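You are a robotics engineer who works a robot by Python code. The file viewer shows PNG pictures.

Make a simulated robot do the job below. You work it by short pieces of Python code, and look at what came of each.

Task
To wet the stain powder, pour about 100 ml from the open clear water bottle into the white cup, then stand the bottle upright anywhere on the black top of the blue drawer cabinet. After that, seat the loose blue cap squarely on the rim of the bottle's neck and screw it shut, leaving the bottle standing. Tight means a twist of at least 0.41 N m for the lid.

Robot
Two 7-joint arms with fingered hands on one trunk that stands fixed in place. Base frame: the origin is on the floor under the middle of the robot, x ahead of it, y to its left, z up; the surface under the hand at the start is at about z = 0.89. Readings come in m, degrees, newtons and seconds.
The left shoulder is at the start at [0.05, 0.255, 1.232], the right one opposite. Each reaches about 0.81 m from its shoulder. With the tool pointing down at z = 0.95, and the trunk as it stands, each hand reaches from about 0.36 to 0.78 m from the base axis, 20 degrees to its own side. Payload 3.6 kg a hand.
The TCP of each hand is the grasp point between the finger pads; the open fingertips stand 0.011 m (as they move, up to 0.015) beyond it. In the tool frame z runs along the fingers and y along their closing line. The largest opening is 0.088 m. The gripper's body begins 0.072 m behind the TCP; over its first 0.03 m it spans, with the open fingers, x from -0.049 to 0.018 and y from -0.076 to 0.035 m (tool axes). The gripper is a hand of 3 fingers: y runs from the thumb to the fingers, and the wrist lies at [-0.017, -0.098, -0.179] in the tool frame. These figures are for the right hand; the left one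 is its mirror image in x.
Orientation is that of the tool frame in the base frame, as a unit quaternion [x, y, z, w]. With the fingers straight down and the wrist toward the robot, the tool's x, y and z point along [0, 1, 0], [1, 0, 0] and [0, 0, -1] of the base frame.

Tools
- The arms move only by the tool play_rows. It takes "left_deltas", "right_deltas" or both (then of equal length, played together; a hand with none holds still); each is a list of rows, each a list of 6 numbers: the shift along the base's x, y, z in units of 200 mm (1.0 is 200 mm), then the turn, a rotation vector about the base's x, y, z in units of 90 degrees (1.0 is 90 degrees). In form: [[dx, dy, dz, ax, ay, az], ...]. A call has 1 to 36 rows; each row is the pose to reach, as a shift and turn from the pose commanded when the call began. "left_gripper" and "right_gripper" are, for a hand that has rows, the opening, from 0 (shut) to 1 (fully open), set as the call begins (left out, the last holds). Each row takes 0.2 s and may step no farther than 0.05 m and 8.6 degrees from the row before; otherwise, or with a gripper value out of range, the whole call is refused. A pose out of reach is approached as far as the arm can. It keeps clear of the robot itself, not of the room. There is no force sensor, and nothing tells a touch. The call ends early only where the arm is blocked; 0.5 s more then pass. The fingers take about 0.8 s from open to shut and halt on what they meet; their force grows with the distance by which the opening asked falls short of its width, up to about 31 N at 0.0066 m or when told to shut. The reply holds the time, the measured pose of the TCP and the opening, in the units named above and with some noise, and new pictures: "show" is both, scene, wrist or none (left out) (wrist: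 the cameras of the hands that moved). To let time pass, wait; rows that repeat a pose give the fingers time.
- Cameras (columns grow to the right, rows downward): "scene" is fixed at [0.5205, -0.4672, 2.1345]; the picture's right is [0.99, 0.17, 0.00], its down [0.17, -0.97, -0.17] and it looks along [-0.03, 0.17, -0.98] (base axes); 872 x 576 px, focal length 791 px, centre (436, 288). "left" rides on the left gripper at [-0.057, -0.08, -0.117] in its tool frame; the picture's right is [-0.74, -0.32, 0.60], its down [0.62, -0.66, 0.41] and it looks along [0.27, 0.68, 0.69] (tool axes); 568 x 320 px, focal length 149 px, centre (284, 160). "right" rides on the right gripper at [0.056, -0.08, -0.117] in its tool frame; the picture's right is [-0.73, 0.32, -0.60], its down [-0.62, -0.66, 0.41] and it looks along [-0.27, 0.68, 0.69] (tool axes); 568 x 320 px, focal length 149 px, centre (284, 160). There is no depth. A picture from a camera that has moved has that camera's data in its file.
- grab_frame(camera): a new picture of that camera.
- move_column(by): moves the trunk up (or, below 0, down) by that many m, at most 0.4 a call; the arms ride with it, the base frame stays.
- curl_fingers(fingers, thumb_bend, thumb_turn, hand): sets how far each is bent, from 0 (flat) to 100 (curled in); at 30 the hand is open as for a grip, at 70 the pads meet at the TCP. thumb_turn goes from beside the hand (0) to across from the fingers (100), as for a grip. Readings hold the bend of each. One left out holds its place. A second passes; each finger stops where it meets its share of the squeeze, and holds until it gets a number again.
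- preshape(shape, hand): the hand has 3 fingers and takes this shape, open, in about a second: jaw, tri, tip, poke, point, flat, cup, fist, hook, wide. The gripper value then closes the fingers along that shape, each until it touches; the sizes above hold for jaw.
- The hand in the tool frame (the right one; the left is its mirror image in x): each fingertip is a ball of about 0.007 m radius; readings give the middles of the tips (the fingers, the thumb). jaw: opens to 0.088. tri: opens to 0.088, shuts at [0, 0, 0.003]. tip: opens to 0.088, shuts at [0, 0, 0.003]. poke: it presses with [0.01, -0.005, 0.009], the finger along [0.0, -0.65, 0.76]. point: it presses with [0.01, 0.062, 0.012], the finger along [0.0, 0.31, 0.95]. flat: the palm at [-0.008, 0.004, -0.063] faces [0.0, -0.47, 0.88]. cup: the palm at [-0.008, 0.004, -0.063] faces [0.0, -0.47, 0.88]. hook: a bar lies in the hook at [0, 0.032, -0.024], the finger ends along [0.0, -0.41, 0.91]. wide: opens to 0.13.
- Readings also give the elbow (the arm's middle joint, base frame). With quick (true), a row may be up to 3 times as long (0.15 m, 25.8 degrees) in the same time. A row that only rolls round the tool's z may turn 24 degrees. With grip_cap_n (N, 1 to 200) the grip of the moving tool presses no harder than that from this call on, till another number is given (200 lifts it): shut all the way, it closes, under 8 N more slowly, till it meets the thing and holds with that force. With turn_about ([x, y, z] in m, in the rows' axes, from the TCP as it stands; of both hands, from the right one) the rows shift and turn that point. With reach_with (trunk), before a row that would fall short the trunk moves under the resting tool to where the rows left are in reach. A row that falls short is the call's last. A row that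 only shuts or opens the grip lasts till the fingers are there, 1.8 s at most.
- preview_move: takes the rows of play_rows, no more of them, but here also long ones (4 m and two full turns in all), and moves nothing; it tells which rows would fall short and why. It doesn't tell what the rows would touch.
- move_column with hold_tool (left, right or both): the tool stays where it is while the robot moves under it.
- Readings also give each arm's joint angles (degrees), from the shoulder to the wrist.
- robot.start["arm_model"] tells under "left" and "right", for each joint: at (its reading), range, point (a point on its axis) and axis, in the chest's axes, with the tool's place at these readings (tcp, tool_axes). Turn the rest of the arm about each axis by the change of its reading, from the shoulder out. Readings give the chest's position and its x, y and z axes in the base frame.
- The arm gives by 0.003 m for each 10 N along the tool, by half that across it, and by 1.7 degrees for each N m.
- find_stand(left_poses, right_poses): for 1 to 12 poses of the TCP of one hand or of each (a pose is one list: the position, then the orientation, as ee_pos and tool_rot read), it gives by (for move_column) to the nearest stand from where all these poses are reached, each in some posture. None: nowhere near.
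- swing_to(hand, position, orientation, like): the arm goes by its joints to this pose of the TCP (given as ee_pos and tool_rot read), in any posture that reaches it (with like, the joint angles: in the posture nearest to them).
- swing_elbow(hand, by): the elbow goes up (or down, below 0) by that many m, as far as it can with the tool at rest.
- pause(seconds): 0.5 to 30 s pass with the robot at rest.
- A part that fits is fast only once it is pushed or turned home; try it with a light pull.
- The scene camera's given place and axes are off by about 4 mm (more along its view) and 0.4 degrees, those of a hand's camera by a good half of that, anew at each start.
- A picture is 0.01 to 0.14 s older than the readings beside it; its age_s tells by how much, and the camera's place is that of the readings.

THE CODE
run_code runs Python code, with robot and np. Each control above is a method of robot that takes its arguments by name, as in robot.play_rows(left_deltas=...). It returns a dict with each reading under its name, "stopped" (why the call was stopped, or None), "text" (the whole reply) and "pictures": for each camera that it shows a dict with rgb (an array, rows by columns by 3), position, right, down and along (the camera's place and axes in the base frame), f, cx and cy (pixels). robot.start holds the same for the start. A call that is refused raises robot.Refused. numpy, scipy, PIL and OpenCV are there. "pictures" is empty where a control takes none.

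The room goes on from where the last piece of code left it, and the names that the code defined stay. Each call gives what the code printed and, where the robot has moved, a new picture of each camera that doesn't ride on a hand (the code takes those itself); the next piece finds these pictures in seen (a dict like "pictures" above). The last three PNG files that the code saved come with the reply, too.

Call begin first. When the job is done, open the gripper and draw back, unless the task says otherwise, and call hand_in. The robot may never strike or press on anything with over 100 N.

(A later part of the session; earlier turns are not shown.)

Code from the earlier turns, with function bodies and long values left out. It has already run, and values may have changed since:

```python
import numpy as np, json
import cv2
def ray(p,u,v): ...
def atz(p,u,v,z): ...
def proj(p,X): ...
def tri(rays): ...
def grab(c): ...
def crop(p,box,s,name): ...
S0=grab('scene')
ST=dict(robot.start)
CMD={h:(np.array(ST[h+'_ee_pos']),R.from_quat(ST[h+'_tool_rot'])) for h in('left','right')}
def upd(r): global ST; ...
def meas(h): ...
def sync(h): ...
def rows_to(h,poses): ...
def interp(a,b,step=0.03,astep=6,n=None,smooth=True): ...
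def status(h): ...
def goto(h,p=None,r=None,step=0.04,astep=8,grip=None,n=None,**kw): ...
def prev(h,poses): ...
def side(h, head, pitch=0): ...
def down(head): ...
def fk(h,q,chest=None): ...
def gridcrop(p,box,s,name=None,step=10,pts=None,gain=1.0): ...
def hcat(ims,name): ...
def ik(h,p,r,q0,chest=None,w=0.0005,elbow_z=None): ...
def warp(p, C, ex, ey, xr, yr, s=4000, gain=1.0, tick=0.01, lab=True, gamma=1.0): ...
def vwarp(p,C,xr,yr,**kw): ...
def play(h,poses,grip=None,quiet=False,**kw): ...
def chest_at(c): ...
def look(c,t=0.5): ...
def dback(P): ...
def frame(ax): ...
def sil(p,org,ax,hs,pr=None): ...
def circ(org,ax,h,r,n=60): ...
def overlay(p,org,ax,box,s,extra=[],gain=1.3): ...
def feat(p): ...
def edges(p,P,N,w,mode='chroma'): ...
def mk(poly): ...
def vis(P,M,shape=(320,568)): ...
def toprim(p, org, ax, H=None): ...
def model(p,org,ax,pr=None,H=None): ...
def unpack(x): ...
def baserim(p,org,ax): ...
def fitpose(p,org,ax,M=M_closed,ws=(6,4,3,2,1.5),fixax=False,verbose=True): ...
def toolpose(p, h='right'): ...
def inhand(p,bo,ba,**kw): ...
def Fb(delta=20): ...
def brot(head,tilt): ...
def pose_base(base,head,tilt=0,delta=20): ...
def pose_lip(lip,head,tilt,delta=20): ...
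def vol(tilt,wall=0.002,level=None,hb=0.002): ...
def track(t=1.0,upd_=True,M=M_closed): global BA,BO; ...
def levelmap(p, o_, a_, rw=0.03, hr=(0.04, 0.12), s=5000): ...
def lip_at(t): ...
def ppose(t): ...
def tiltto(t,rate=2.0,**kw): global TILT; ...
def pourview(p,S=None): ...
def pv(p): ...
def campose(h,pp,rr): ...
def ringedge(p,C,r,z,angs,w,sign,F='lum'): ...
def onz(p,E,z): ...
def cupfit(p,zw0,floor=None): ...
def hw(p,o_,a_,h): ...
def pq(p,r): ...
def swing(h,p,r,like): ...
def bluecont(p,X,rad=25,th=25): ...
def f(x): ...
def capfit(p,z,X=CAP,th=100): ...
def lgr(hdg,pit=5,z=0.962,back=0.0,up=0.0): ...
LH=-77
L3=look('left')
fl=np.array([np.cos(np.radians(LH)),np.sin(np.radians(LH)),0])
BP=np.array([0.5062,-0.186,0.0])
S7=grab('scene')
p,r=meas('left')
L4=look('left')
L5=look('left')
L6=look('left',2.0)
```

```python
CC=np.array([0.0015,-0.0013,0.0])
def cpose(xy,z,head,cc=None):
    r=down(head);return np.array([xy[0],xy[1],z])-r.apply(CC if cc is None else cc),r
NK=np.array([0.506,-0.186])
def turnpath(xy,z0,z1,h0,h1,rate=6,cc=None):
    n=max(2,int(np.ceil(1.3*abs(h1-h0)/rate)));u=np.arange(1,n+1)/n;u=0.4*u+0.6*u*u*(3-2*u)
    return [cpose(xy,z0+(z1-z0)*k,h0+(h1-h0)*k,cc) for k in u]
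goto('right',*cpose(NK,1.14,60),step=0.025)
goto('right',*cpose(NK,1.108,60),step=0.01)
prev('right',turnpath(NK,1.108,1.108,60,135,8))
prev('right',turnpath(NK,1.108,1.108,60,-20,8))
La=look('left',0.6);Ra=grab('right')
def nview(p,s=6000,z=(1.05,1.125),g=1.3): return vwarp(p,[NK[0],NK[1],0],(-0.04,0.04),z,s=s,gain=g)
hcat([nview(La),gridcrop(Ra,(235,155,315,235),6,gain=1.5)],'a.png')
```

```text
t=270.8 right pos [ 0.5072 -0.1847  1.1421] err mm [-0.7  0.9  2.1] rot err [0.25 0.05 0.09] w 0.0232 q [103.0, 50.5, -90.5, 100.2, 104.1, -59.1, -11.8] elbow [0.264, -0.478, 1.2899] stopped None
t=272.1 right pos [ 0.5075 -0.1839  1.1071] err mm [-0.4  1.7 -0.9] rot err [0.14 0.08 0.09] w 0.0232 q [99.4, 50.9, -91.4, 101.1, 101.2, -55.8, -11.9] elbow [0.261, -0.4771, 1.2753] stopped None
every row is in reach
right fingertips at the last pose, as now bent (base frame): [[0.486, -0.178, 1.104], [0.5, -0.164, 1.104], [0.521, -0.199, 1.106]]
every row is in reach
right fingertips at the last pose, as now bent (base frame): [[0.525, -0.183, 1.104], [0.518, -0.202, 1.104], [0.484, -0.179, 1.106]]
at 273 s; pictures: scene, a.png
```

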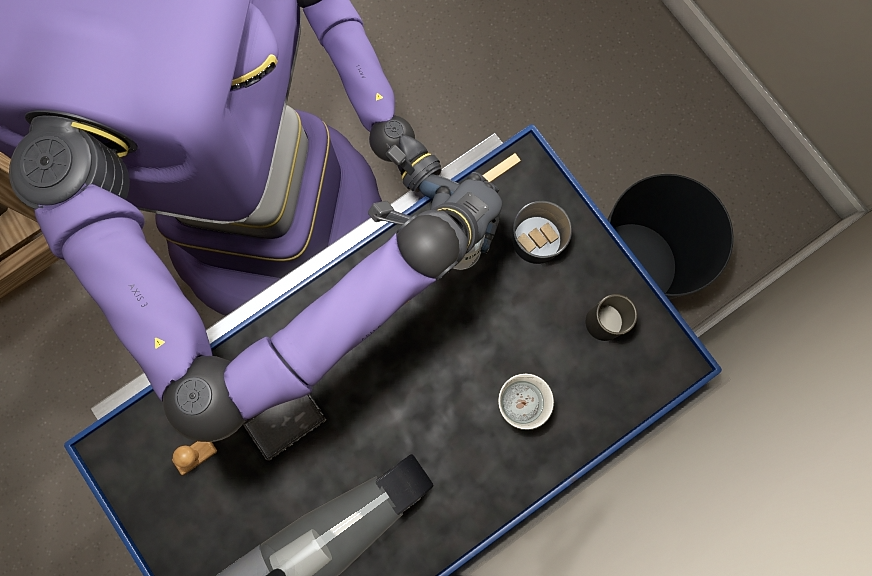

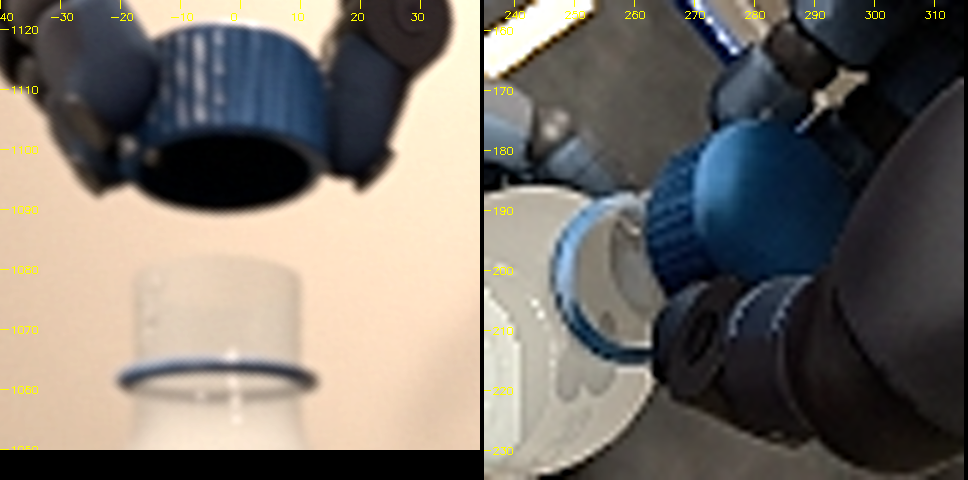

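```python
def rview(p,s=6000,z=(1.04,1.135),g=1.6):
    return vwarp(p,[NK[0],NK[1],0],(-0.03,0.03),z,s=s,gain=g)
pa=meas('right')
play('right',turnpath(NK,1.108,1.108,60,0));Lb=look('left',0.6);Rb=grab('right');pb=meas('right')
play('right',turnpath(NK,1.108,1.108,0,130));Lc=look('left',0.6);Rc=grab('right');pc=meas('right')
for pp,rr in(pa,pb,pc): print(pp+rr.apply(CC))
hcat([nview(p,s=5000) for p in(Lb,La,Lc)],'a.png')
hcat([rview(p) for p in(Rb,Ra,Rc)],'b.png')
```

```text
t=275.8 right pos [ 0.5059 -0.1866  1.1078] err mm [-1.4  0.9 -0.2] rot err [0.16 0.16 0.16] w 0.0232 q [106.4, 46.5, -98.8, 116.6, 62.3, -74.7, 75.0] elbow [0.2777, -0.4616, 1.3031] stopped None
t=282.6 right pos [ 0.5051 -0.1826  1.1075] err mm [-1.2  1.4 -0.5] rot err [ 0.14  0.29 -0.01] w 0.0232 q [94.9, 30.8, -84.8, 66.7, 125.9, -97.2, -89.8] elbow [0.3262, -0.386, 1.2602] stopped None
[ 0.5054 -0.1841  1.1071]
[ 0.5043 -0.1847  1.1094]
[ 0.5049 -0.1846  1.1075]
at 283 s; pictures: scene, a.png, b.png
```

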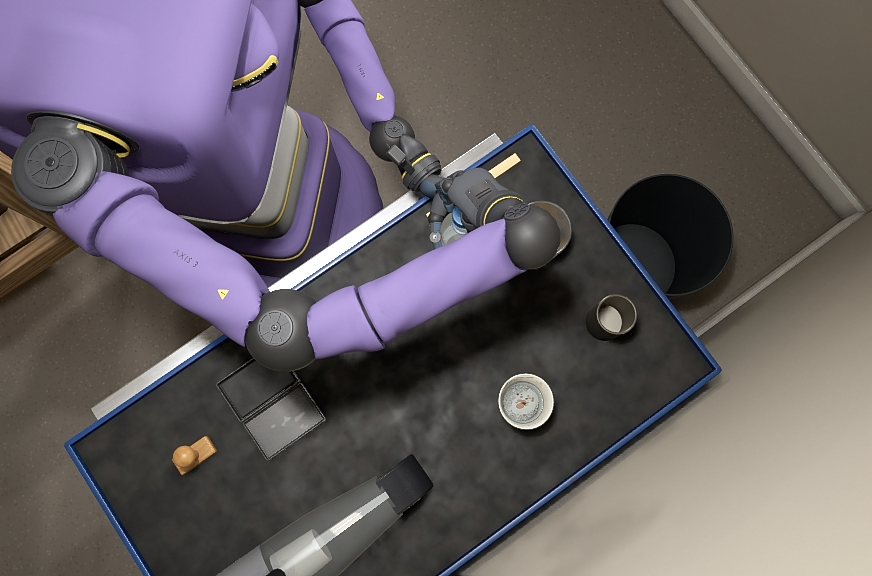

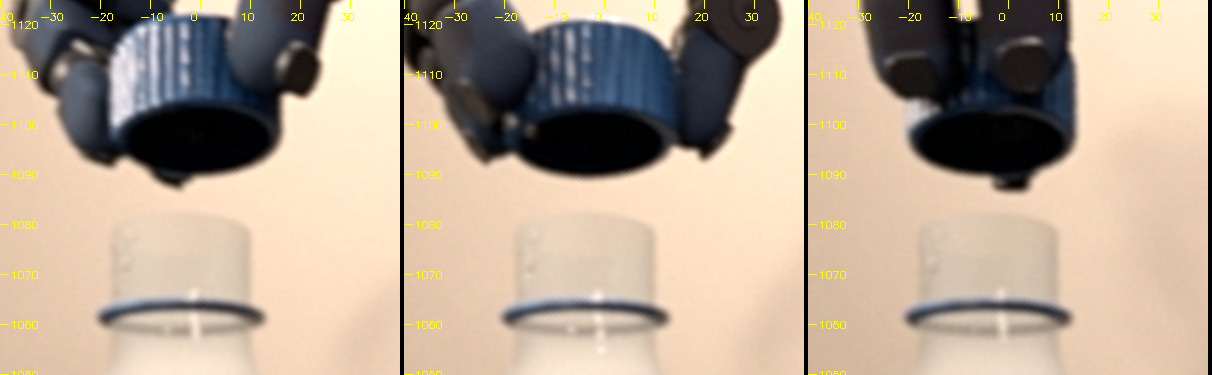

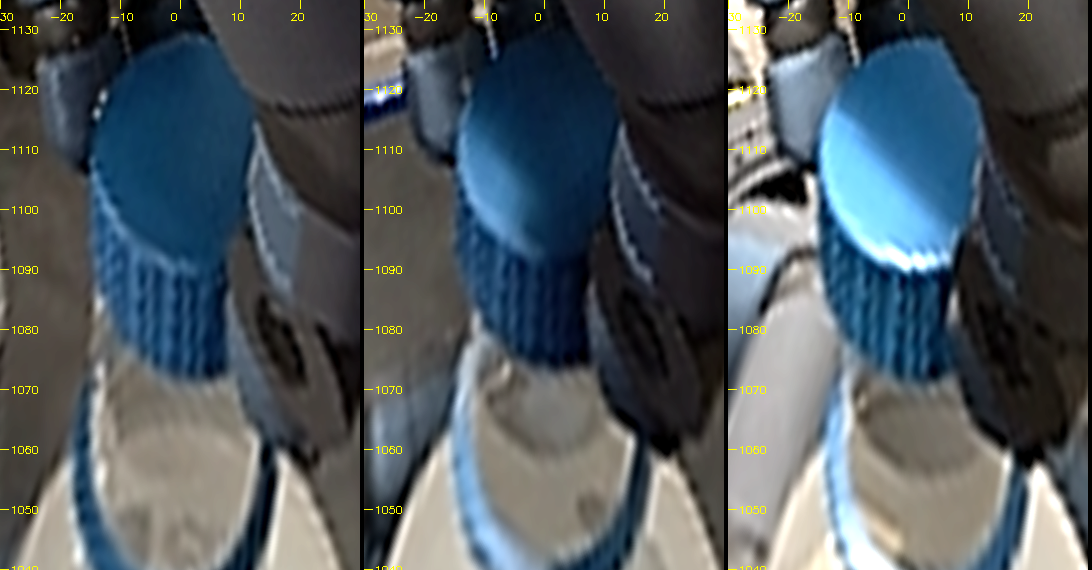

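```python
CC=np.array([0.0001,-0.0012,0.0]);NK=np.array([0.5079,-0.1853]);NV=np.array([0.506,-0.186,0])
def nview(p,s=6000,z=(1.05,1.125),g=1.3): return vwarp(p,NV,(-0.035,0.03),z,s=s,gain=g)
def rview(p,s=6000,z=(1.03,1.125),g=1.6): return vwarp(p,NV,(-0.03,0.03),z,s=s,gain=g)
goto('right',*cpose(NK,1.100,130),n=5)
goto('right',*cpose(NK,1.093,130),n=5)
Ld=look('left',0.6);Rd=grab('right');status('right')
hcat([nview(Ld,s=7500),rview(Rd)],'a.png')
```

```text
t=284.4 right pos [ 0.5071 -0.1836  1.1004] err mm [-0.1  0.7  0.4] rot err [ 0.14  0.29 -0.12] w 0.0232 q [94.1, 30.6, -84.8, 66.0, 125.3, -96.9, -90.6] elbow [0.3278, -0.388, 1.2544] stopped None
t=285.6 right pos [ 0.5049 -0.1841  1.0927] err mm [-2.3  0.2 -0.3] rot err [-0.01  0.36 -0.12] w 0.0232 q [93.3, 30.9, -84.8, 66.6, 124.9, -96.2, -90.8] elbow [0.327, -0.3891, 1.2505] stopped None
t=286.2 right pos [ 0.5049 -0.1841  1.093 ] err mm [-2.3  0.2  0. ] rot err [ 0.14  0.29 -0.12] w 0.0232 q [93.3, 30.9, -84.8, 66.6, 124.9, -96.2, -90.8] elbow [0.327, -0.3891, 1.2505] stopped None
at 286 s; pictures: scene, a.png
```

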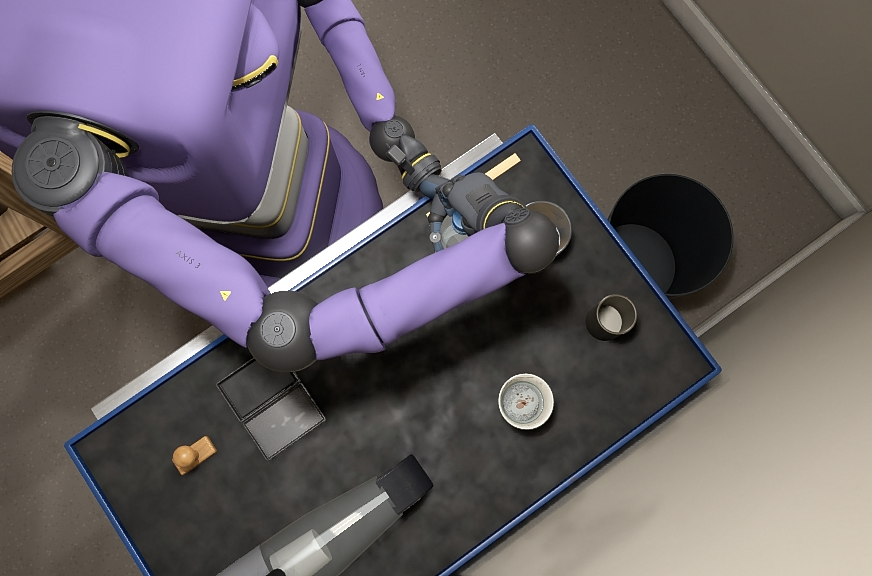

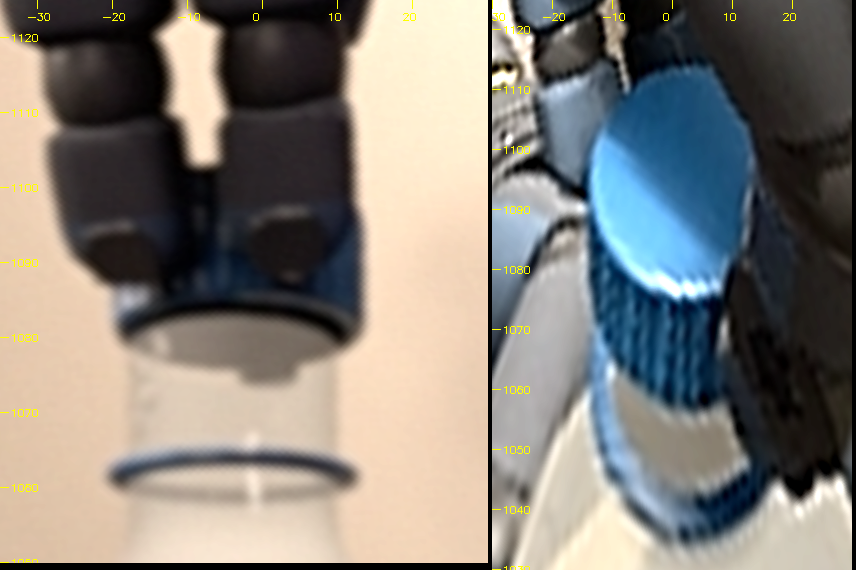

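```python
NK=np.array([0.5076,-0.1850]);ims=[]
for z in(1.090,1.087,1.084):
    goto('right',*cpose(NK,z,130),n=3,quiet=True)
    p=look('left',0.5);status('right');print(ST['right_fingertips'],ST['left_ee_pos']);ims.append(nview(p,z=(1.05,1.11)))
hcat(ims,'a.png')
```

```text
t=287.6 right pos [ 0.5066 -0.1821  1.0912] err mm [-0.3  1.9  1.2] rot err [ 0.14  0.29 -0.12] w 0.0232 q [93.0, 30.8, -84.8, 66.5, 124.7, -96.1, -90.9] elbow [0.3254, -0.3897, 1.2521] stopped None
[[0.0101, 0.0169, 0.0028], [-0.0096, 0.0169, 0.0039], [-0.0004, -0.023, 0.0012]] [0.5094, -0.1959, 0.9764]
t=288.9 right pos [ 0.5059 -0.1811  1.088 ] err mm [-1.   2.9  1. ] rot err [ 0.14  0.29 -0.12] w 0.0232 q [92.8, 30.7, -84.8, 66.3, 124.5, -95.9, -91.1] elbow [0.3292, -0.3927, 1.2523] stopped None
[[0.0101, 0.0169, 0.0028], [-0.0096, 0.0169, 0.0039], [-0.0004, -0.023, 0.0012]] [0.5094, -0.1959, 0.9764]
t=290.5 right pos [ 0.5059 -0.1831  1.0844] err mm [-1.   0.9  0.4] rot err [ 0.03  0.25 -0.12] w 0.0232 q [92.4, 30.9, -84.8, 66.7, 124.3, -95.6, -91.1] elbow [0.3271, -0.3867, 1.2474] stopped None
[[0.0101, 0.0169, 0.0028], [-0.0096, 0.0169, 0.0039], [-0.0004, -0.023, 0.0012]] [0.5094, -0.1959, 0.9764]
at 290 s; pictures: scene, a.png
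```

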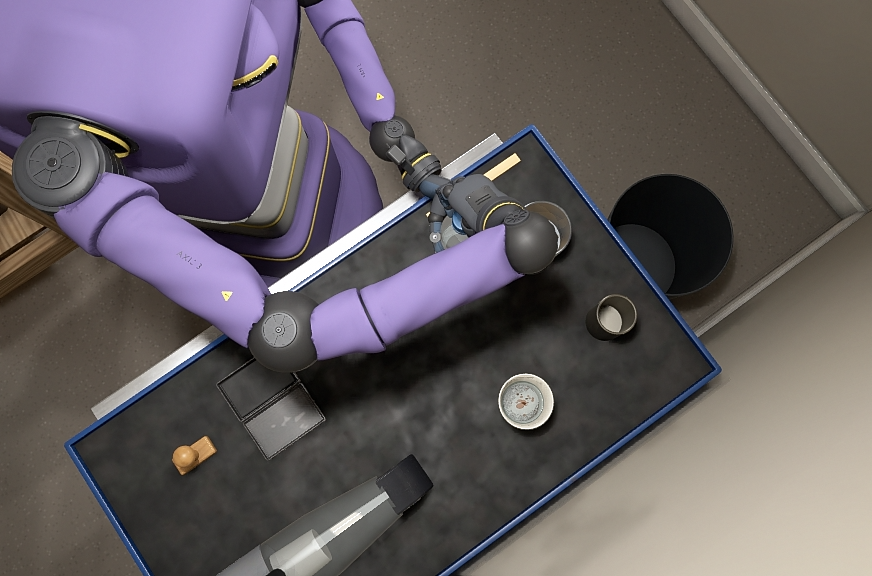

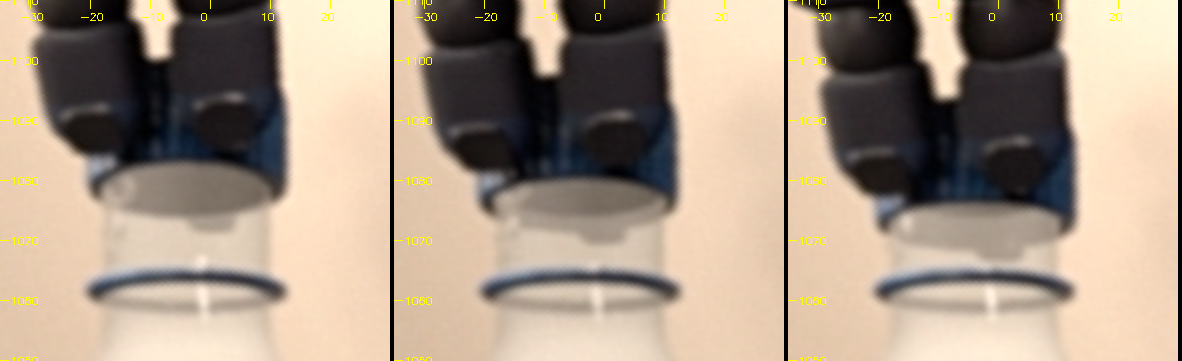

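```python
ims=[]
for z in(1.082,1.080,1.078):
    goto('right',*cpose(NK,z,130),n=3,quiet=True)
    p=look('left',0.5);status('right');print(ST['right_fingertips'],ST['left_ee_pos']);ims.append(nview(p,z=(1.05,1.11)))
    if meas('right')[0][2]-z>0.002: break
hcat(ims,'a.png')
```

```text
t=291.6 right pos [ 0.5055 -0.1825  1.0822] err mm [-1.4  1.5  0.2] rot err [ 0.03  0.25 -0.12] w 0.0232 q [92.2, 30.9, -84.8, 66.6, 124.2, -95.5, -91.3] elbow [0.3271, -0.3867, 1.2474] stopped None
[[0.0103, 0.0159, 0.0039], [-0.0096, 0.0169, 0.0039], [-0.0004, -0.023, 0.0012]] [0.5093, -0.1959, 0.9764]
t=293.0 right pos [ 0.5071 -0.1835  1.0805] err mm [0.2 0.5 0.5] rot err [ 0.14  0.29 -0.12] w 0.0232 q [92.0, 30.9, -84.8, 66.5, 124.1, -95.4, -91.5] elbow [0.328, -0.3905, 1.2455] stopped None
[[0.0097, 0.0167, 0.0026], [-0.0098, 0.0171, 0.0029], [-0.0004, -0.023, 0.0012]] [0.5094, -0.196, 0.9764]
t=294.3 right pos [ 0.5071 -0.1831  1.08  ] err mm [0.2 0.9 2. ] rot err [ 0.14  0.29 -0.12] w 0.0234 q [91.9, 30.8, -84.7, 66.5, 124.0, -95.3, -91.6] elbow [0.329, -0.3883, 1.2465] stopped None
[[0.0097, 0.0167, 0.0026], [-0.0098, 0.0171, 0.0029], [-0.0004, -0.023, 0.0012]] [0.5094, -0.1958, 0.9764]
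at 294 s; pictures: scene, a.png
```

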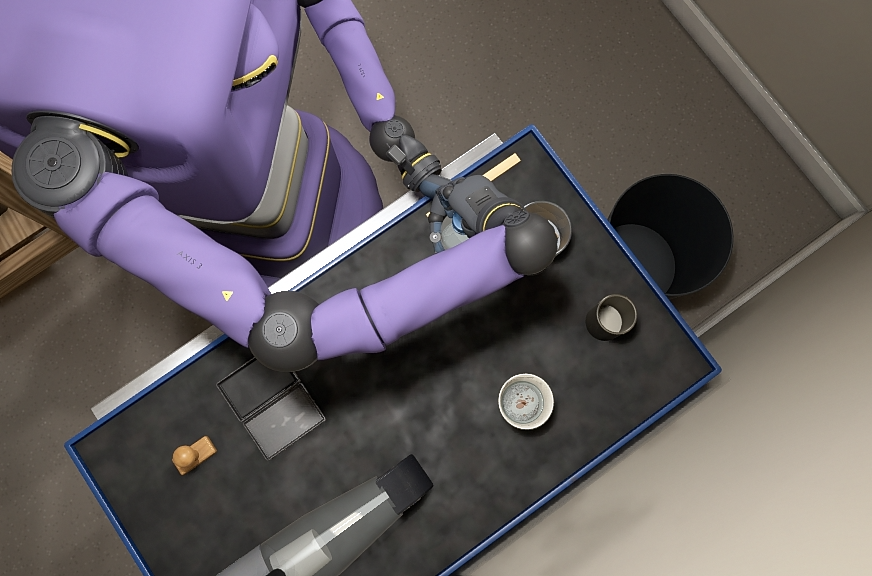

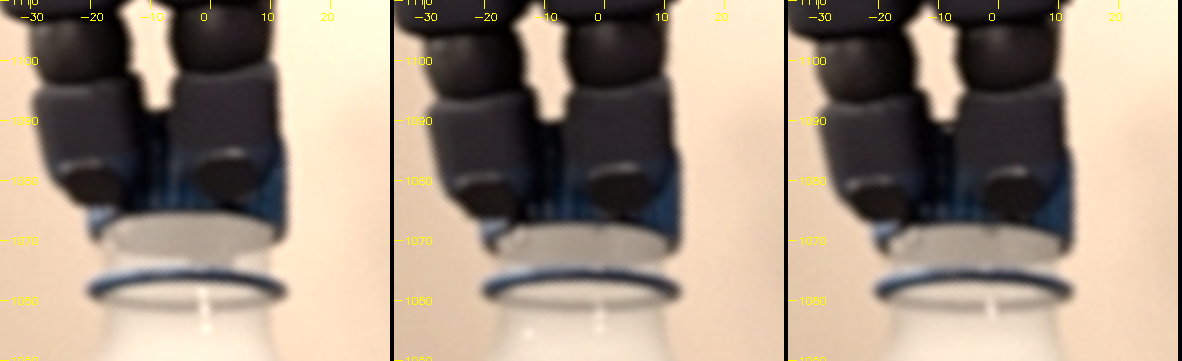

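```python
LR0=meas('left')[1];LP0=meas('left')[0]
def log(tag=''):
    p,r=meas('right');pc,rc=CMD['right'];e=(r*rc.inv()).as_rotvec(degrees=True);le=(meas('left')[1]*LR0.inv()).as_rotvec(degrees=True)
    y=rc.apply([0,1,0])
    print(tag,'head',round(np.degrees(np.arctan2(y[1],y[0])),1),'z',p[2],'err',np.round((p-pc)*1000,1),'rot',np.round(e,2),'w',ST['right_grip_width'],'| L',np.round((meas('left')[0]-LP0)*1000,1),np.round(le,2),ST['left_grip_width'],'tips',ST['right_fingertips'])
play('right',[CMD['right']]*3,grip=0.0,grip_cap_n=200,quiet=True);log()
def lview(p): return vwarp(p,NV,(-0.04,0.035),(0.96,1.105),s=3000,gain=1.3)
ims=[lview(look('left'))]
H=130;Z=1.078
for h1 in(100,60,20,-15):
    z1=Z-0.003*(H-h1)/360
    r=play('right',turnpath(NK,Z,z1,H,h1,rate=5),quiet=True);H,Z=h1,z1
    p=look('left');log();ims.append(lview(p))
    if r.get('short'): break
hcat(ims,'a.png')
```

```text
head 130.0 z 1.0797 err [-0.7  1.1  1.7] rot [ 0.14  0.29 -0.01] w 0.0203 | L [ 0.   0.  -0.1] [0. 0. 0.] 0.0513 tips [[0.0097, 0.0167, 0.0026], [-0.0098, 0.0171, 0.0029], [-0.0004, -0.023, 0.0012]]
 head 100.0 z 1.0787 err [-0.6  0.9  1. ] rot [0.23 0.02 0.1 ] w 0.0202 | L [ 0.  -0.6  0. ] [-0.06  0.05 -0.06] 0.0514 tips [[0.0097, 0.0167, 0.0026], [-0.0098, 0.0171, 0.0029], [-0.0004, -0.023, 0.0012]]
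 head 60.0 z 1.0793 err [0.5 3.2 1.9] rot [ 0.41 -0.23 -0.02] w 0.02 | L [-0.1 -0.1 -0.1] [-0.06  0.05 -0.06] 0.0512 tips [[0.0097, 0.0167, 0.0026], [-0.0098, 0.0171, 0.0029], [-0.0004, -0.0232, 0.0032]]
 head 20.0 z 1.079 err [-1.   1.8  1.9] rot [-0.07 -0.09  0.11] w 0.02 | L [-1.2 -1.4 -0.4] [-0.05 -0.06  0.05] 0.0512 tips [[0.0097, 0.0167, 0.0026], [-0.0098, 0.0171, 0.0029], [0.0013, -0.0221, 0.0037]]
 head -15.0 z 1.0782 err [-1.2  1.8  1.4] rot [-0.04 -0.32  0.14] w 0.02 | L [-0.7 -0.4 -0.8] [ 0.06 -0.05 -0.06] 0.0511 tips [[0.0097, 0.0167, 0.0026], [-0.0098, 0.0171, 0.0029], [0.0009, -0.0217, 0.003]]
at 306 s; pictures: scene, a.png
```

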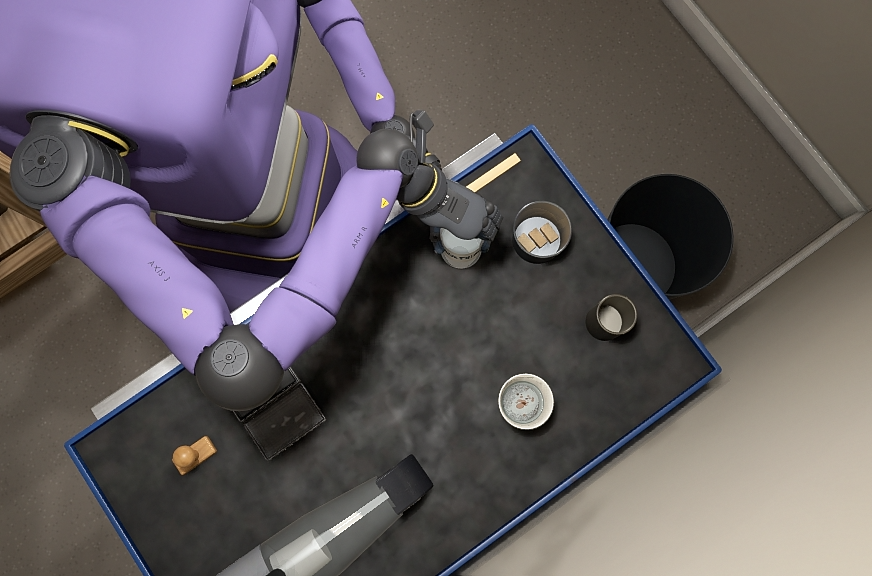

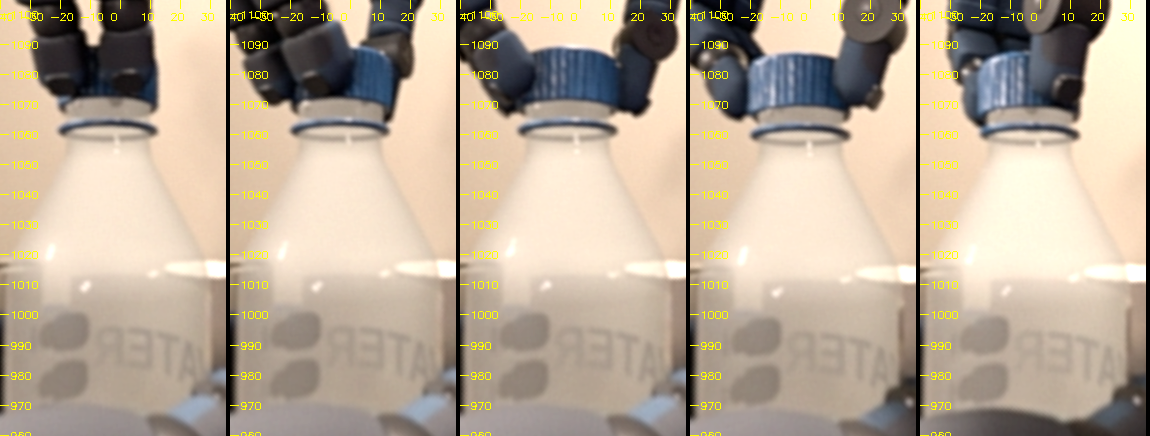

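```python
def cview(p): return vwarp(p,NV,(-0.03,0.025),(1.05,1.10),s=7000,gain=1.2)
def regrip(z,h0=130):
    global H,Z
    goto('right',*cpose(NK,z,H),n=2,quiet=True)
    play('right',[CMD['right']]*4,grip=0.58,quiet=True)
    r=play('right',turnpath(NK,z,z,H,60,rate=8),quiet=True);p=look('left')
    r=play('right',turnpath(NK,z,z,60,h0,rate=8),quiet=True);H,Z=h0,z;log('back')
    return p
G1=regrip(1.0775)
hcat([cview(G1),cview(look('left'))],'a.png')
```

```text
back head 130.0 z 1.0771 err [-1.   1.4 -0.4] rot [ 0.28  0.23 -0.23] w 0.0521 | L [-0.7 -0.8 -1.2] [0. 0. 0.] 0.0508 tips [[0.01, 0.0324, 0.0033], [-0.01, 0.0332, 0.0037], [-0.0002, -0.0341, 0.0032]]
at 315 s; pictures: scene, a.png
```

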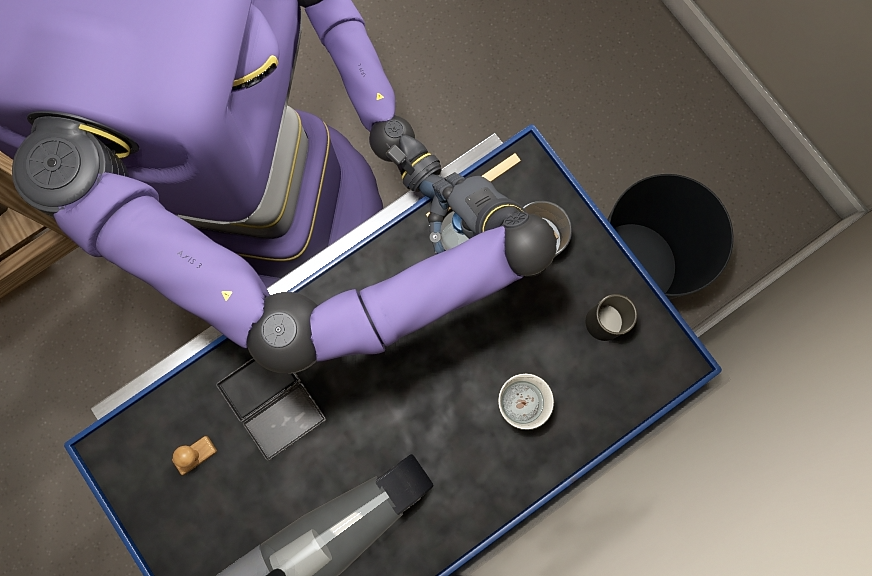

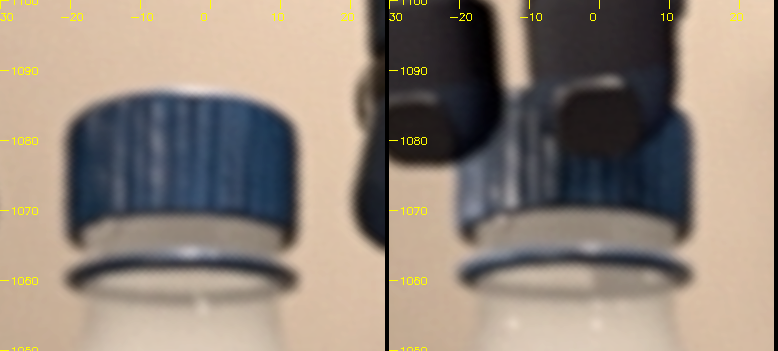

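```python
def closecap():
    play('right',[CMD['right']]*4,grip=0.0,grip_cap_n=8,quiet=True)
    play('right',[CMD['right']]*3,grip=0.0,grip_cap_n=200,quiet=True);log('closed')
def stroke(hs,press=0.001,rate=4,lim=0.8):
    global H,Z
    ims=[];Z=Z-press
    for h1 in hs:
        z1=Z-0.004*(H-h1)/360
        r=play('right',turnpath(NK,Z,z1,H,h1,rate=rate),quiet=True);H,Z=h1,z1
        p=look('left');log();ims.append(p)
        e=(meas('right')[1]*CMD['right'][1].inv()).as_rotvec(degrees=True)[2]
        if r.get('short') or e>lim: break
    return ims
closecap()
ims=stroke([110,85,60,35,10,-15])
hcat([lview(p) for p in ims[-5:]],'a.png')
```

```text
closed head 130.0 z 1.0767 err [-1.1  1.3 -0.8] rot [ 0.21  0.44 -0.23] w 0.0213 | L [-0.3 -1.5  0. ] [0. 0. 0.] 0.0508 tips [[0.01, 0.0182, 0.0034], [-0.0099, 0.017, 0.0038], [0.0007, -0.0212, 0.0023]]
 head 110.0 z 1.0766 err [-1.4  0.8  0.3] rot [0.23 0.04 0.04] w 0.0211 | L [-0.3 -1.5  0. ] [-0.06  0.05 -0.06] 0.0511 tips [[0.01, 0.0182, 0.0034], [-0.0099, 0.017, 0.0038], [0.0007, -0.0212, 0.0023]]
 head 85.0 z 1.0763 err [-1.5  1.1  0.3] rot [ 0.34 -0.01  0.07] w 0.0208 | L [-0.2 -1.6  0. ] [-0.06  0.05 -0.06] 0.0511 tips [[0.01, 0.0182, 0.0034], [-0.0099, 0.017, 0.0038], [-0.0001, -0.0221, 0.0013]]
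 head 60.0 z 1.0771 err [-2.8  0.9  1.4] rot [0.25 0.05 0.09] w 0.0208 | L [-0.3 -1.8  0. ] [-0.06  0.05 -0.06] 0.0511 tips [[0.01, 0.0182, 0.0034], [-0.0099, 0.017, 0.0038], [-0.0001, -0.0221, 0.0013]]
 head 35.0 z 1.0761 err [-0.7  1.5  0.7] rot [ 0.1  -0.05 -0.18] w 0.0208 | L [-0.3 -1.7  0. ] [-0.06  0.05 -0.06] 0.051 tips [[0.01, 0.0182, 0.0034], [-0.0099, 0.017, 0.0038], [-0.0001, -0.0221, 0.0013]]
 head 10.0 z 1.076 err [-0.4  1.5  0.8] rot [ 0.51 -0.28  0.46] w 0.0203 | L [-0.6 -1.5 -0.4] [-0.18  0.05 -0.53] 0.0509 tips [[0.01, 0.0182, 0.0034], [-0.0099, 0.017, 0.0038], [-0.0022, -0.022, 0.0012]]
 head -15.0 z 1.0757 err [-0.6  0.8  0.8] rot [-0.11 -0.23  1.19] w 0.02 | L [-0.9 -1.6 -0.4] [-0.04 -0.16 -1.1 ] 0.0503 tips [[0.01, 0.0182, 0.0034], [-0.0099, 0.017, 0.0038], [-0.0043, -0.0214, 0.0014]]
at 333 s; pictures: scene, a.png
```

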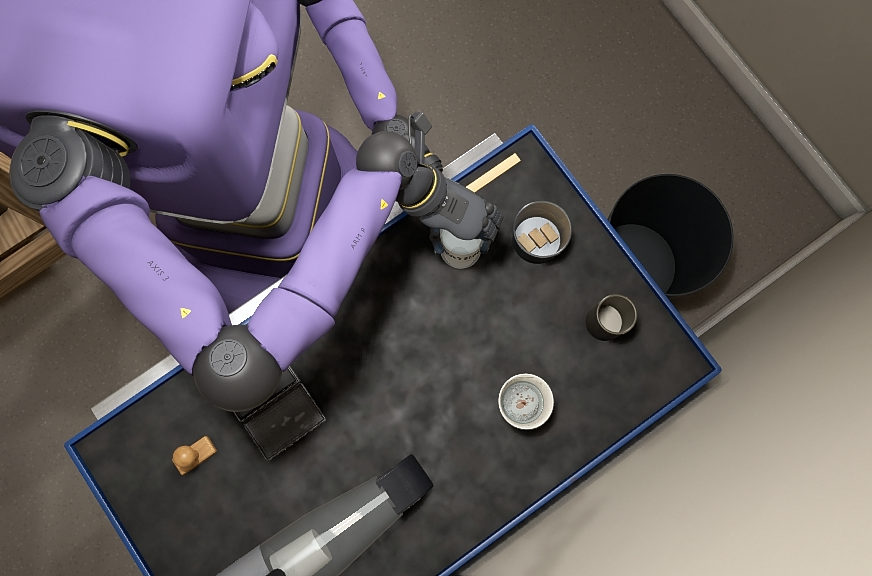

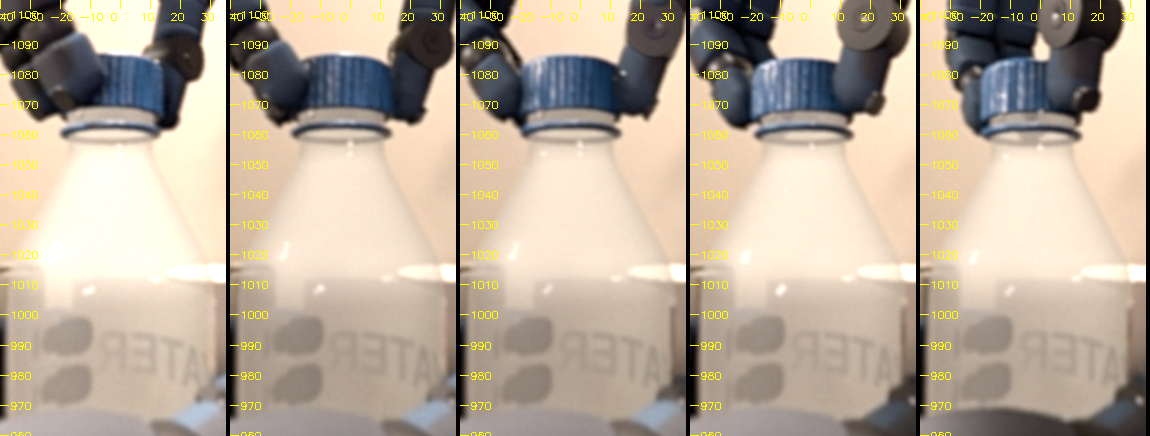

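```python
upd(robot.pause(seconds=1.0));log('hold')
G2=regrip(1.0765,h0=62)
closecap()
Z=1.0765
ims=stroke([59,56,53,50,47,44,41,38],press=0.0005,rate=1.5,lim=1.05)
hcat([cview(G1),cview(G2),cview(ims[0]),],'a.png')
hcat([cview(p) for p in ims[-3:]],'b.png')
```

```text
hold head -15.0 z 1.0757 err [-0.7  0.8  0.8] rot [-0.11 -0.23  1.19] w 0.02 | L [-0.9 -1.5 -0.4] [-0.04 -0.16 -1.1 ] 0.0503 tips [[0.01, 0.0182, 0.0034], [-0.0099, 0.017, 0.0038], [-0.0033, -0.0222, 0.0017]]
back head 62.0 z 1.0752 err [-0.2  0.3 -1.3] rot [ 0.17  0.19 -0.13] w 0.0508 | L [ 1.  -1.  -0.4] [-0.12 -0.01 -0.01] 0.0499 tips [[0.0098, 0.0331, 0.0031], [-0.0109, 0.0331, 0.0029], [0.0007, -0.035, 0.0021]]
closed head 62.0 z 1.0752 err [-0.3  0.3 -1.3] rot [ 0.06  0.22 -0.35] w 0.0211 | L [ 1.2 -1.1 -0.4] [-0.11 -0.02  0.11] 0.0499 tips [[0.0095, 0.0182, 0.0026], [-0.0106, 0.018, 0.0027], [0.0005, -0.022, 0.0023]]
 head 59.0 z 1.0752 err [-0.2 -0.2 -0.8] rot [0.2  0.3  0.15] w 0.021 | L [ 1.  -1.1 -0.5] [ 0.11  0.01 -0.01] 0.0499 tips [[0.0095, 0.0182, 0.0026], [-0.0106, 0.018, 0.0027], [-0.0005, -0.022, 0.0026]]
 head 56.0 z 1.0751 err [-0.2  0.7 -0.8] rot [0.18 0.19 0.03] w 0.0207 | L [ 1.1 -0.8 -0.5] [-0.12 -0.01 -0.01] 0.0499 tips [[0.0095, 0.0182, 0.0026], [-0.0106, 0.018, 0.0027], [-0.0007, -0.0225, 0.0016]]
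 head 53.0 z 1.0751 err [-0.2  0.5 -0.8] rot [0.33 0.25 0.53] w 0.0204 | L [ 1.1 -0.9 -0.4] [-0.07  0.06 -0.29] 0.0499 tips [[0.0095, 0.0182, 0.0026], [-0.0106, 0.018, 0.0027], [-0.0018, -0.0217, 0.0021]]
 head 50.0 z 1.0754 err [-1.2  1.7 -0.5] rot [0.19 0.18 0.59] w 0.0203 | L [ 0.9 -0.8 -0.4] [-0.14  0.22 -0.46] 0.0499 tips [[0.0095, 0.0182, 0.0026], [-0.0106, 0.018, 0.0027], [-0.0018, -0.0217, 0.0021]]
 head 47.0 z 1.0754 err [-1.3  1.8 -0.4] rot [0.15 0.06 0.65] w 0.0197 | L [ 0.9 -0.9 -0.4] [-0.19  0.16 -0.64] 0.0499 tips [[0.0095, 0.0182, 0.0026], [-0.0106, 0.018, 0.0027], [-0.0018, -0.0217, 0.0021]]
 head 44.0 z 1.076 err [-1.4  2.   0.2] rot [0.2  0.17 1.18] w 0.0197 | L [ 0.6 -1.1 -0.4] [-0.11 -0.11 -0.94] 0.0499 tips [[0.0095, 0.0182, 0.0026], [-0.0106, 0.018, 0.0027], [-0.0018, -0.0217, 0.0021]]
at 353 s; pictures: scene, a.png, b.png
```

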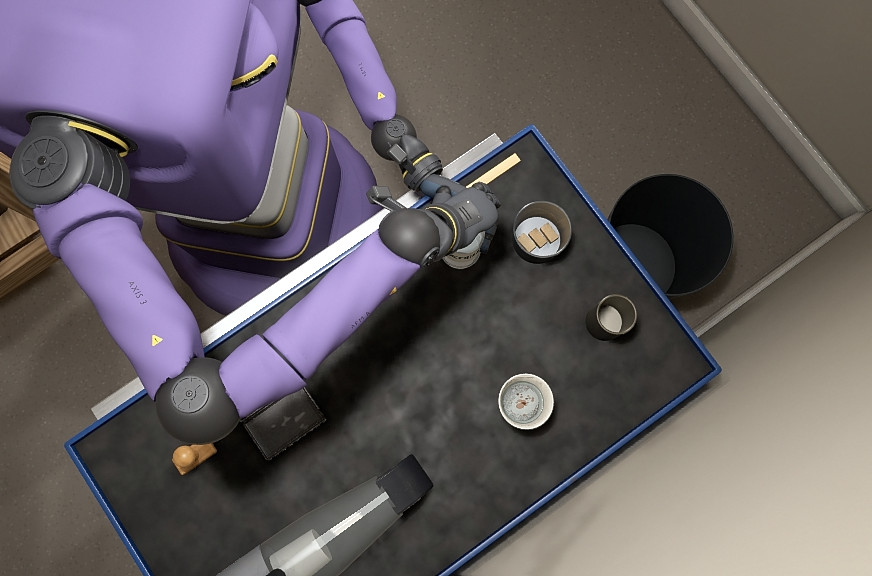

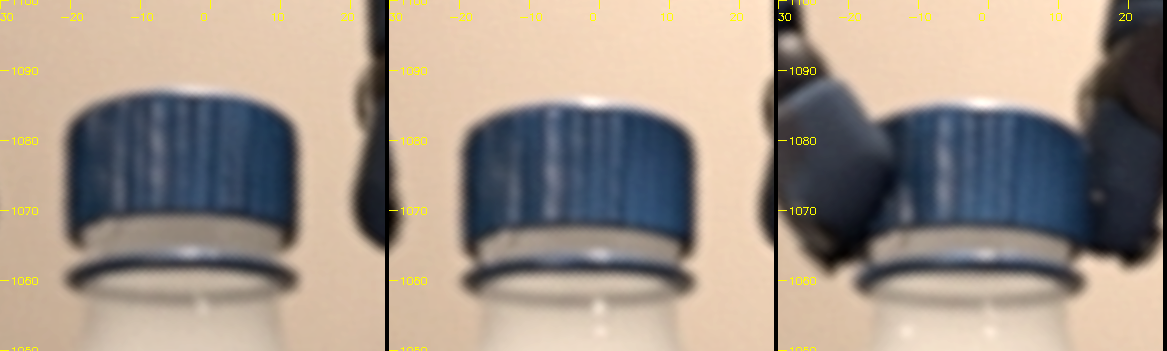

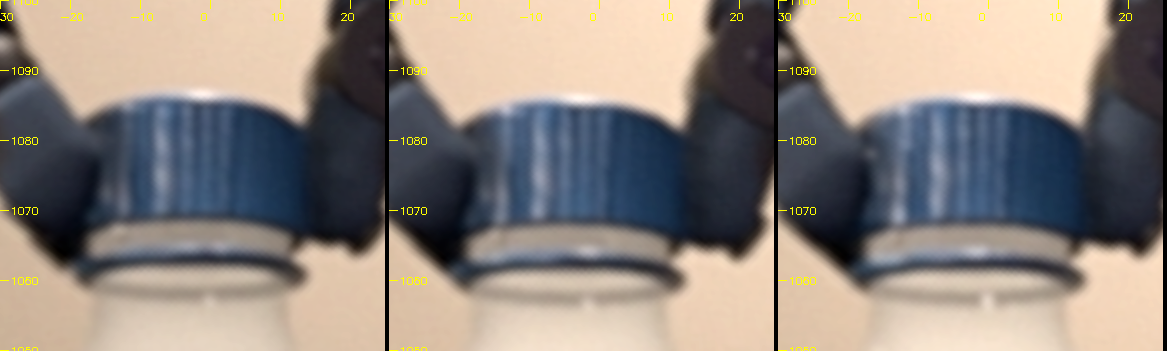

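```python
play('right',[CMD['right']]*5,grip=0.7,quiet=True);log('open')
goto('right',CMD['right'][0]+[0,0,0.07],step=0.02)
goto('right',[0.43,-0.36,1.20],down(40),step=0.03,grip=1.0)
G3=look('left')
# ease and open the left hand
play('left',[CMD['left']]*3,grip=0.0,grip_cap_n=9)
play('left',[CMD['left']]*3,grip=0.72,grip_cap_n=200)
play('left',[CMD['left']]*3,grip=0.85)
play('left',[CMD['left']]*3,grip=1.0);print(ST['left_fingertips'])
G4=look('left',1.0)
hcat([vwarp(p,NV,(-0.05,0.05),(0.9,1.10),s=3000,gain=1.2) for p in(G3,G4)],'a.png')
```

```text
open head 44.0 z 1.0766 err [-1.8  1.9  0.8] rot [0.04 0.11 0.1 ] w 0.0612 | L [ 1.  -0.9 -0.4] [-0.13  0.1   0.1 ] 0.0503 tips [[0.0098, 0.0382, 0.0043], [-0.0097, 0.0384, 0.0042], [0.0004, -0.0385, 0.0017]]
t=356.3 right pos [ 0.5065 -0.1823  1.1453] err mm [-2.   1.9 -0.5] rot err [ 0.19  0.17 -0.01] w 0.0612 q [111.1, 51.0, -98.7, 106.3, 94.0, -55.3, 12.9] elbow [0.2554, -0.4814, 1.3152] stopped None
t=358.8 right pos [ 0.4302 -0.3602  1.2017] err mm [ 0.2 -0.2  1.7] rot err [-0.15 -0.06 -0.16] w 0.0829 q [117.1, 80.4, -91.2, 111.6, 106.2, -72.0, -6.8] elbow [0.1214, -0.5568, 1.2823] stopped None
t=360.3 left pos [ 0.5104 -0.1966  0.976 ] err mm [0.5 1.1 1. ] rot err [ 0.06  0.13 -0.03] w 0.0525 q [31.5, -7.0, -57.6, 70.1, -60.8, -16.2, 169.2] elbow [0.2037, 0.191, 0.9892] stopped None
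t=361.6 left pos [ 0.5105 -0.1968  0.9759] err mm [0.6 0.9 0.9] rot err [ 0.06  0.13 -0.03] w 0.0622 q [31.6, -7.0, -57.7, 70.1, -60.6, -16.3, 169.0] elbow [0.2037, 0.191, 0.9892] stopped None
t=362.6 left pos [ 0.5105 -0.1968  0.9759] err mm [0.6 0.9 0.9] rot err [ 0.06  0.13 -0.03] w 0.073 q [31.6, -7.0, -57.7, 70.1, -60.6, -16.3, 169.0] elbow [0.2037, 0.191, 0.9892] stopped None
t=363.8 left pos [ 0.5105 -0.1968  0.9759] err mm [0.6 0.9 0.9] rot err [ 0.06  0.13 -0.03] w 0.0874 q [31.6, -7.0, -57.7, 70.1, -60.6, -16.3, 169.0] elbow [0.2037, 0.191, 0.9892] stopped None
[[-0.0105, 0.0509, 0.0033], [0.01, 0.0511, 0.0037], [0.0001, -0.0518, 0.0011]]
at 365 s; pictures: scene, a.png
```

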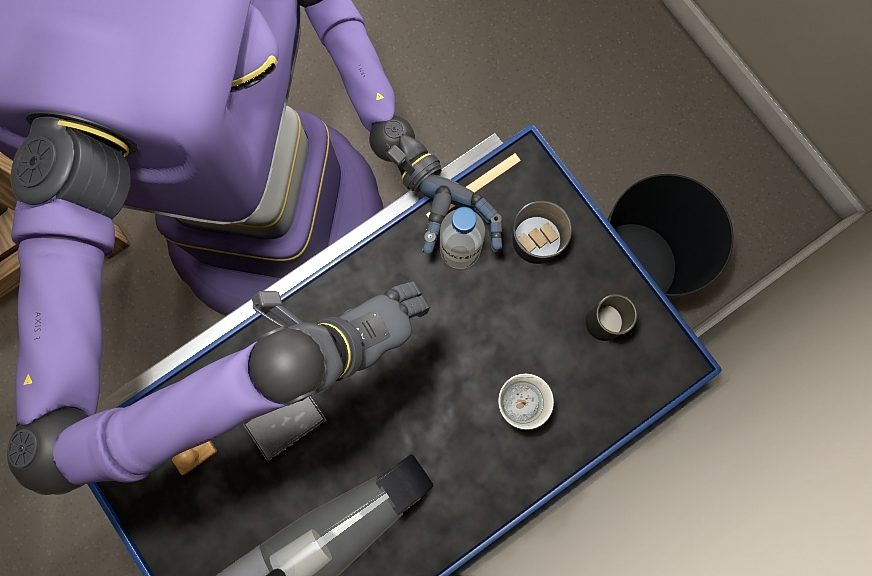

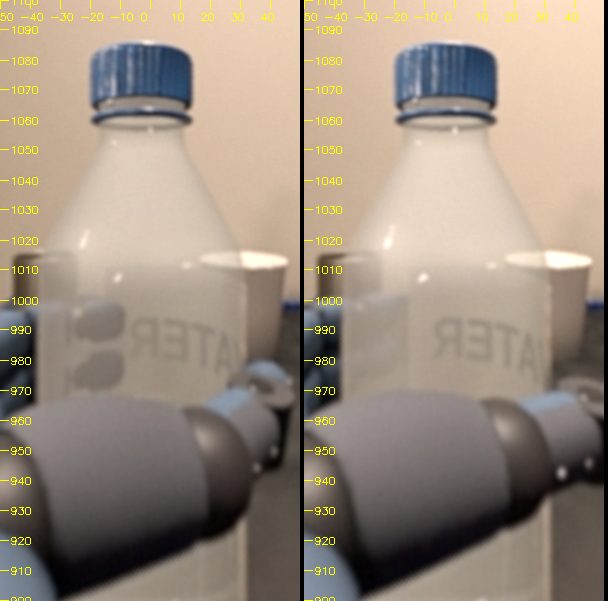

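```python
p0,r0=CMD['left']
goto('left',p0-fl*0.075+[0,0,0.01],r0,step=0.012)
goto('left',p0-fl*0.14+[0,0,0.05],r0,step=0.02)
G5=look('left')
goto('left',[0.46,0.03,1.14],side('left',LH,20),step=0.03)
goto('right',[0.45,-0.37,1.22],down(40),step=0.03)
R30=look('right')
goto('right',[0.33,-0.45,1.28],down(10),step=0.03)
SF=look('scene',2.0)
a=S0['rgb'][110:576,380:740];b=SF['rgb'][110:576,380:740]
hcat([cv2.resize(x,None,fx=1.6,fy=1.6,interpolation=cv2.INTER_CUBIC) for x in(a,b)],'a.png')
hcat([gridcrop(R30,(130,40,330,260),3,step=40,gain=1.4),vwarp(G5,NV,(-0.06,0.06),(0.87,1.10),s=2850,gain=1.2)],'b.png')
```

```text
t=367.4 left pos [ 0.4927 -0.1228  0.9859] err mm [-0.3  1.8  0.9] rot err [ 0.24  0.09 -0.08] w 0.0874 q [27.2, 6.3, -56.5, 88.2, -41.8, -17.7, 152.8] elbow [0.184, 0.2658, 0.9752] stopped None
t=369.7 left pos [ 0.4779 -0.0593  1.0254] err mm [-0.5  2.   0.4] rot err [ 0.24  0.09 -0.08] w 0.0874 q [29.6, 20.4, -58.9, 105.3, -29.2, -24.6, 149.1] elbow [0.1902, 0.3433, 0.9904] stopped None
t=372.2 left pos [0.4589 0.0317 1.1415] err mm [-1.1  1.7  1.5] rot err [ 0.18 -0.04 -0.06] w 0.0874 q [58.7, 44.3, -66.3, 132.8, 14.5, -51.7, 133.8] elbow [0.2489, 0.4546, 1.1268] stopped None
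t=373.1 right pos [ 0.4504 -0.3687  1.2204] err mm [0.4 1.3 0.4] rot err [ 0.05  0.1  -0.05] w 0.0829 q [117.2, 76.7, -90.1, 104.6, 107.6, -74.1, -9.8] elbow [0.1383, -0.551, 1.2939] stopped None
t=375.6 right pos [ 0.3294 -0.4507  1.2786] err mm [-0.6 -0.7 -1.4] rot err [0.15 0.18 0.23] w 0.0829 q [127.0, 95.4, -76.7, 118.1, 100.7, -96.2, 15.7] elbow [0.0383, -0.5693, 1.2612] stopped None
at 378 s; pictures: scene, a.png, b.png
```

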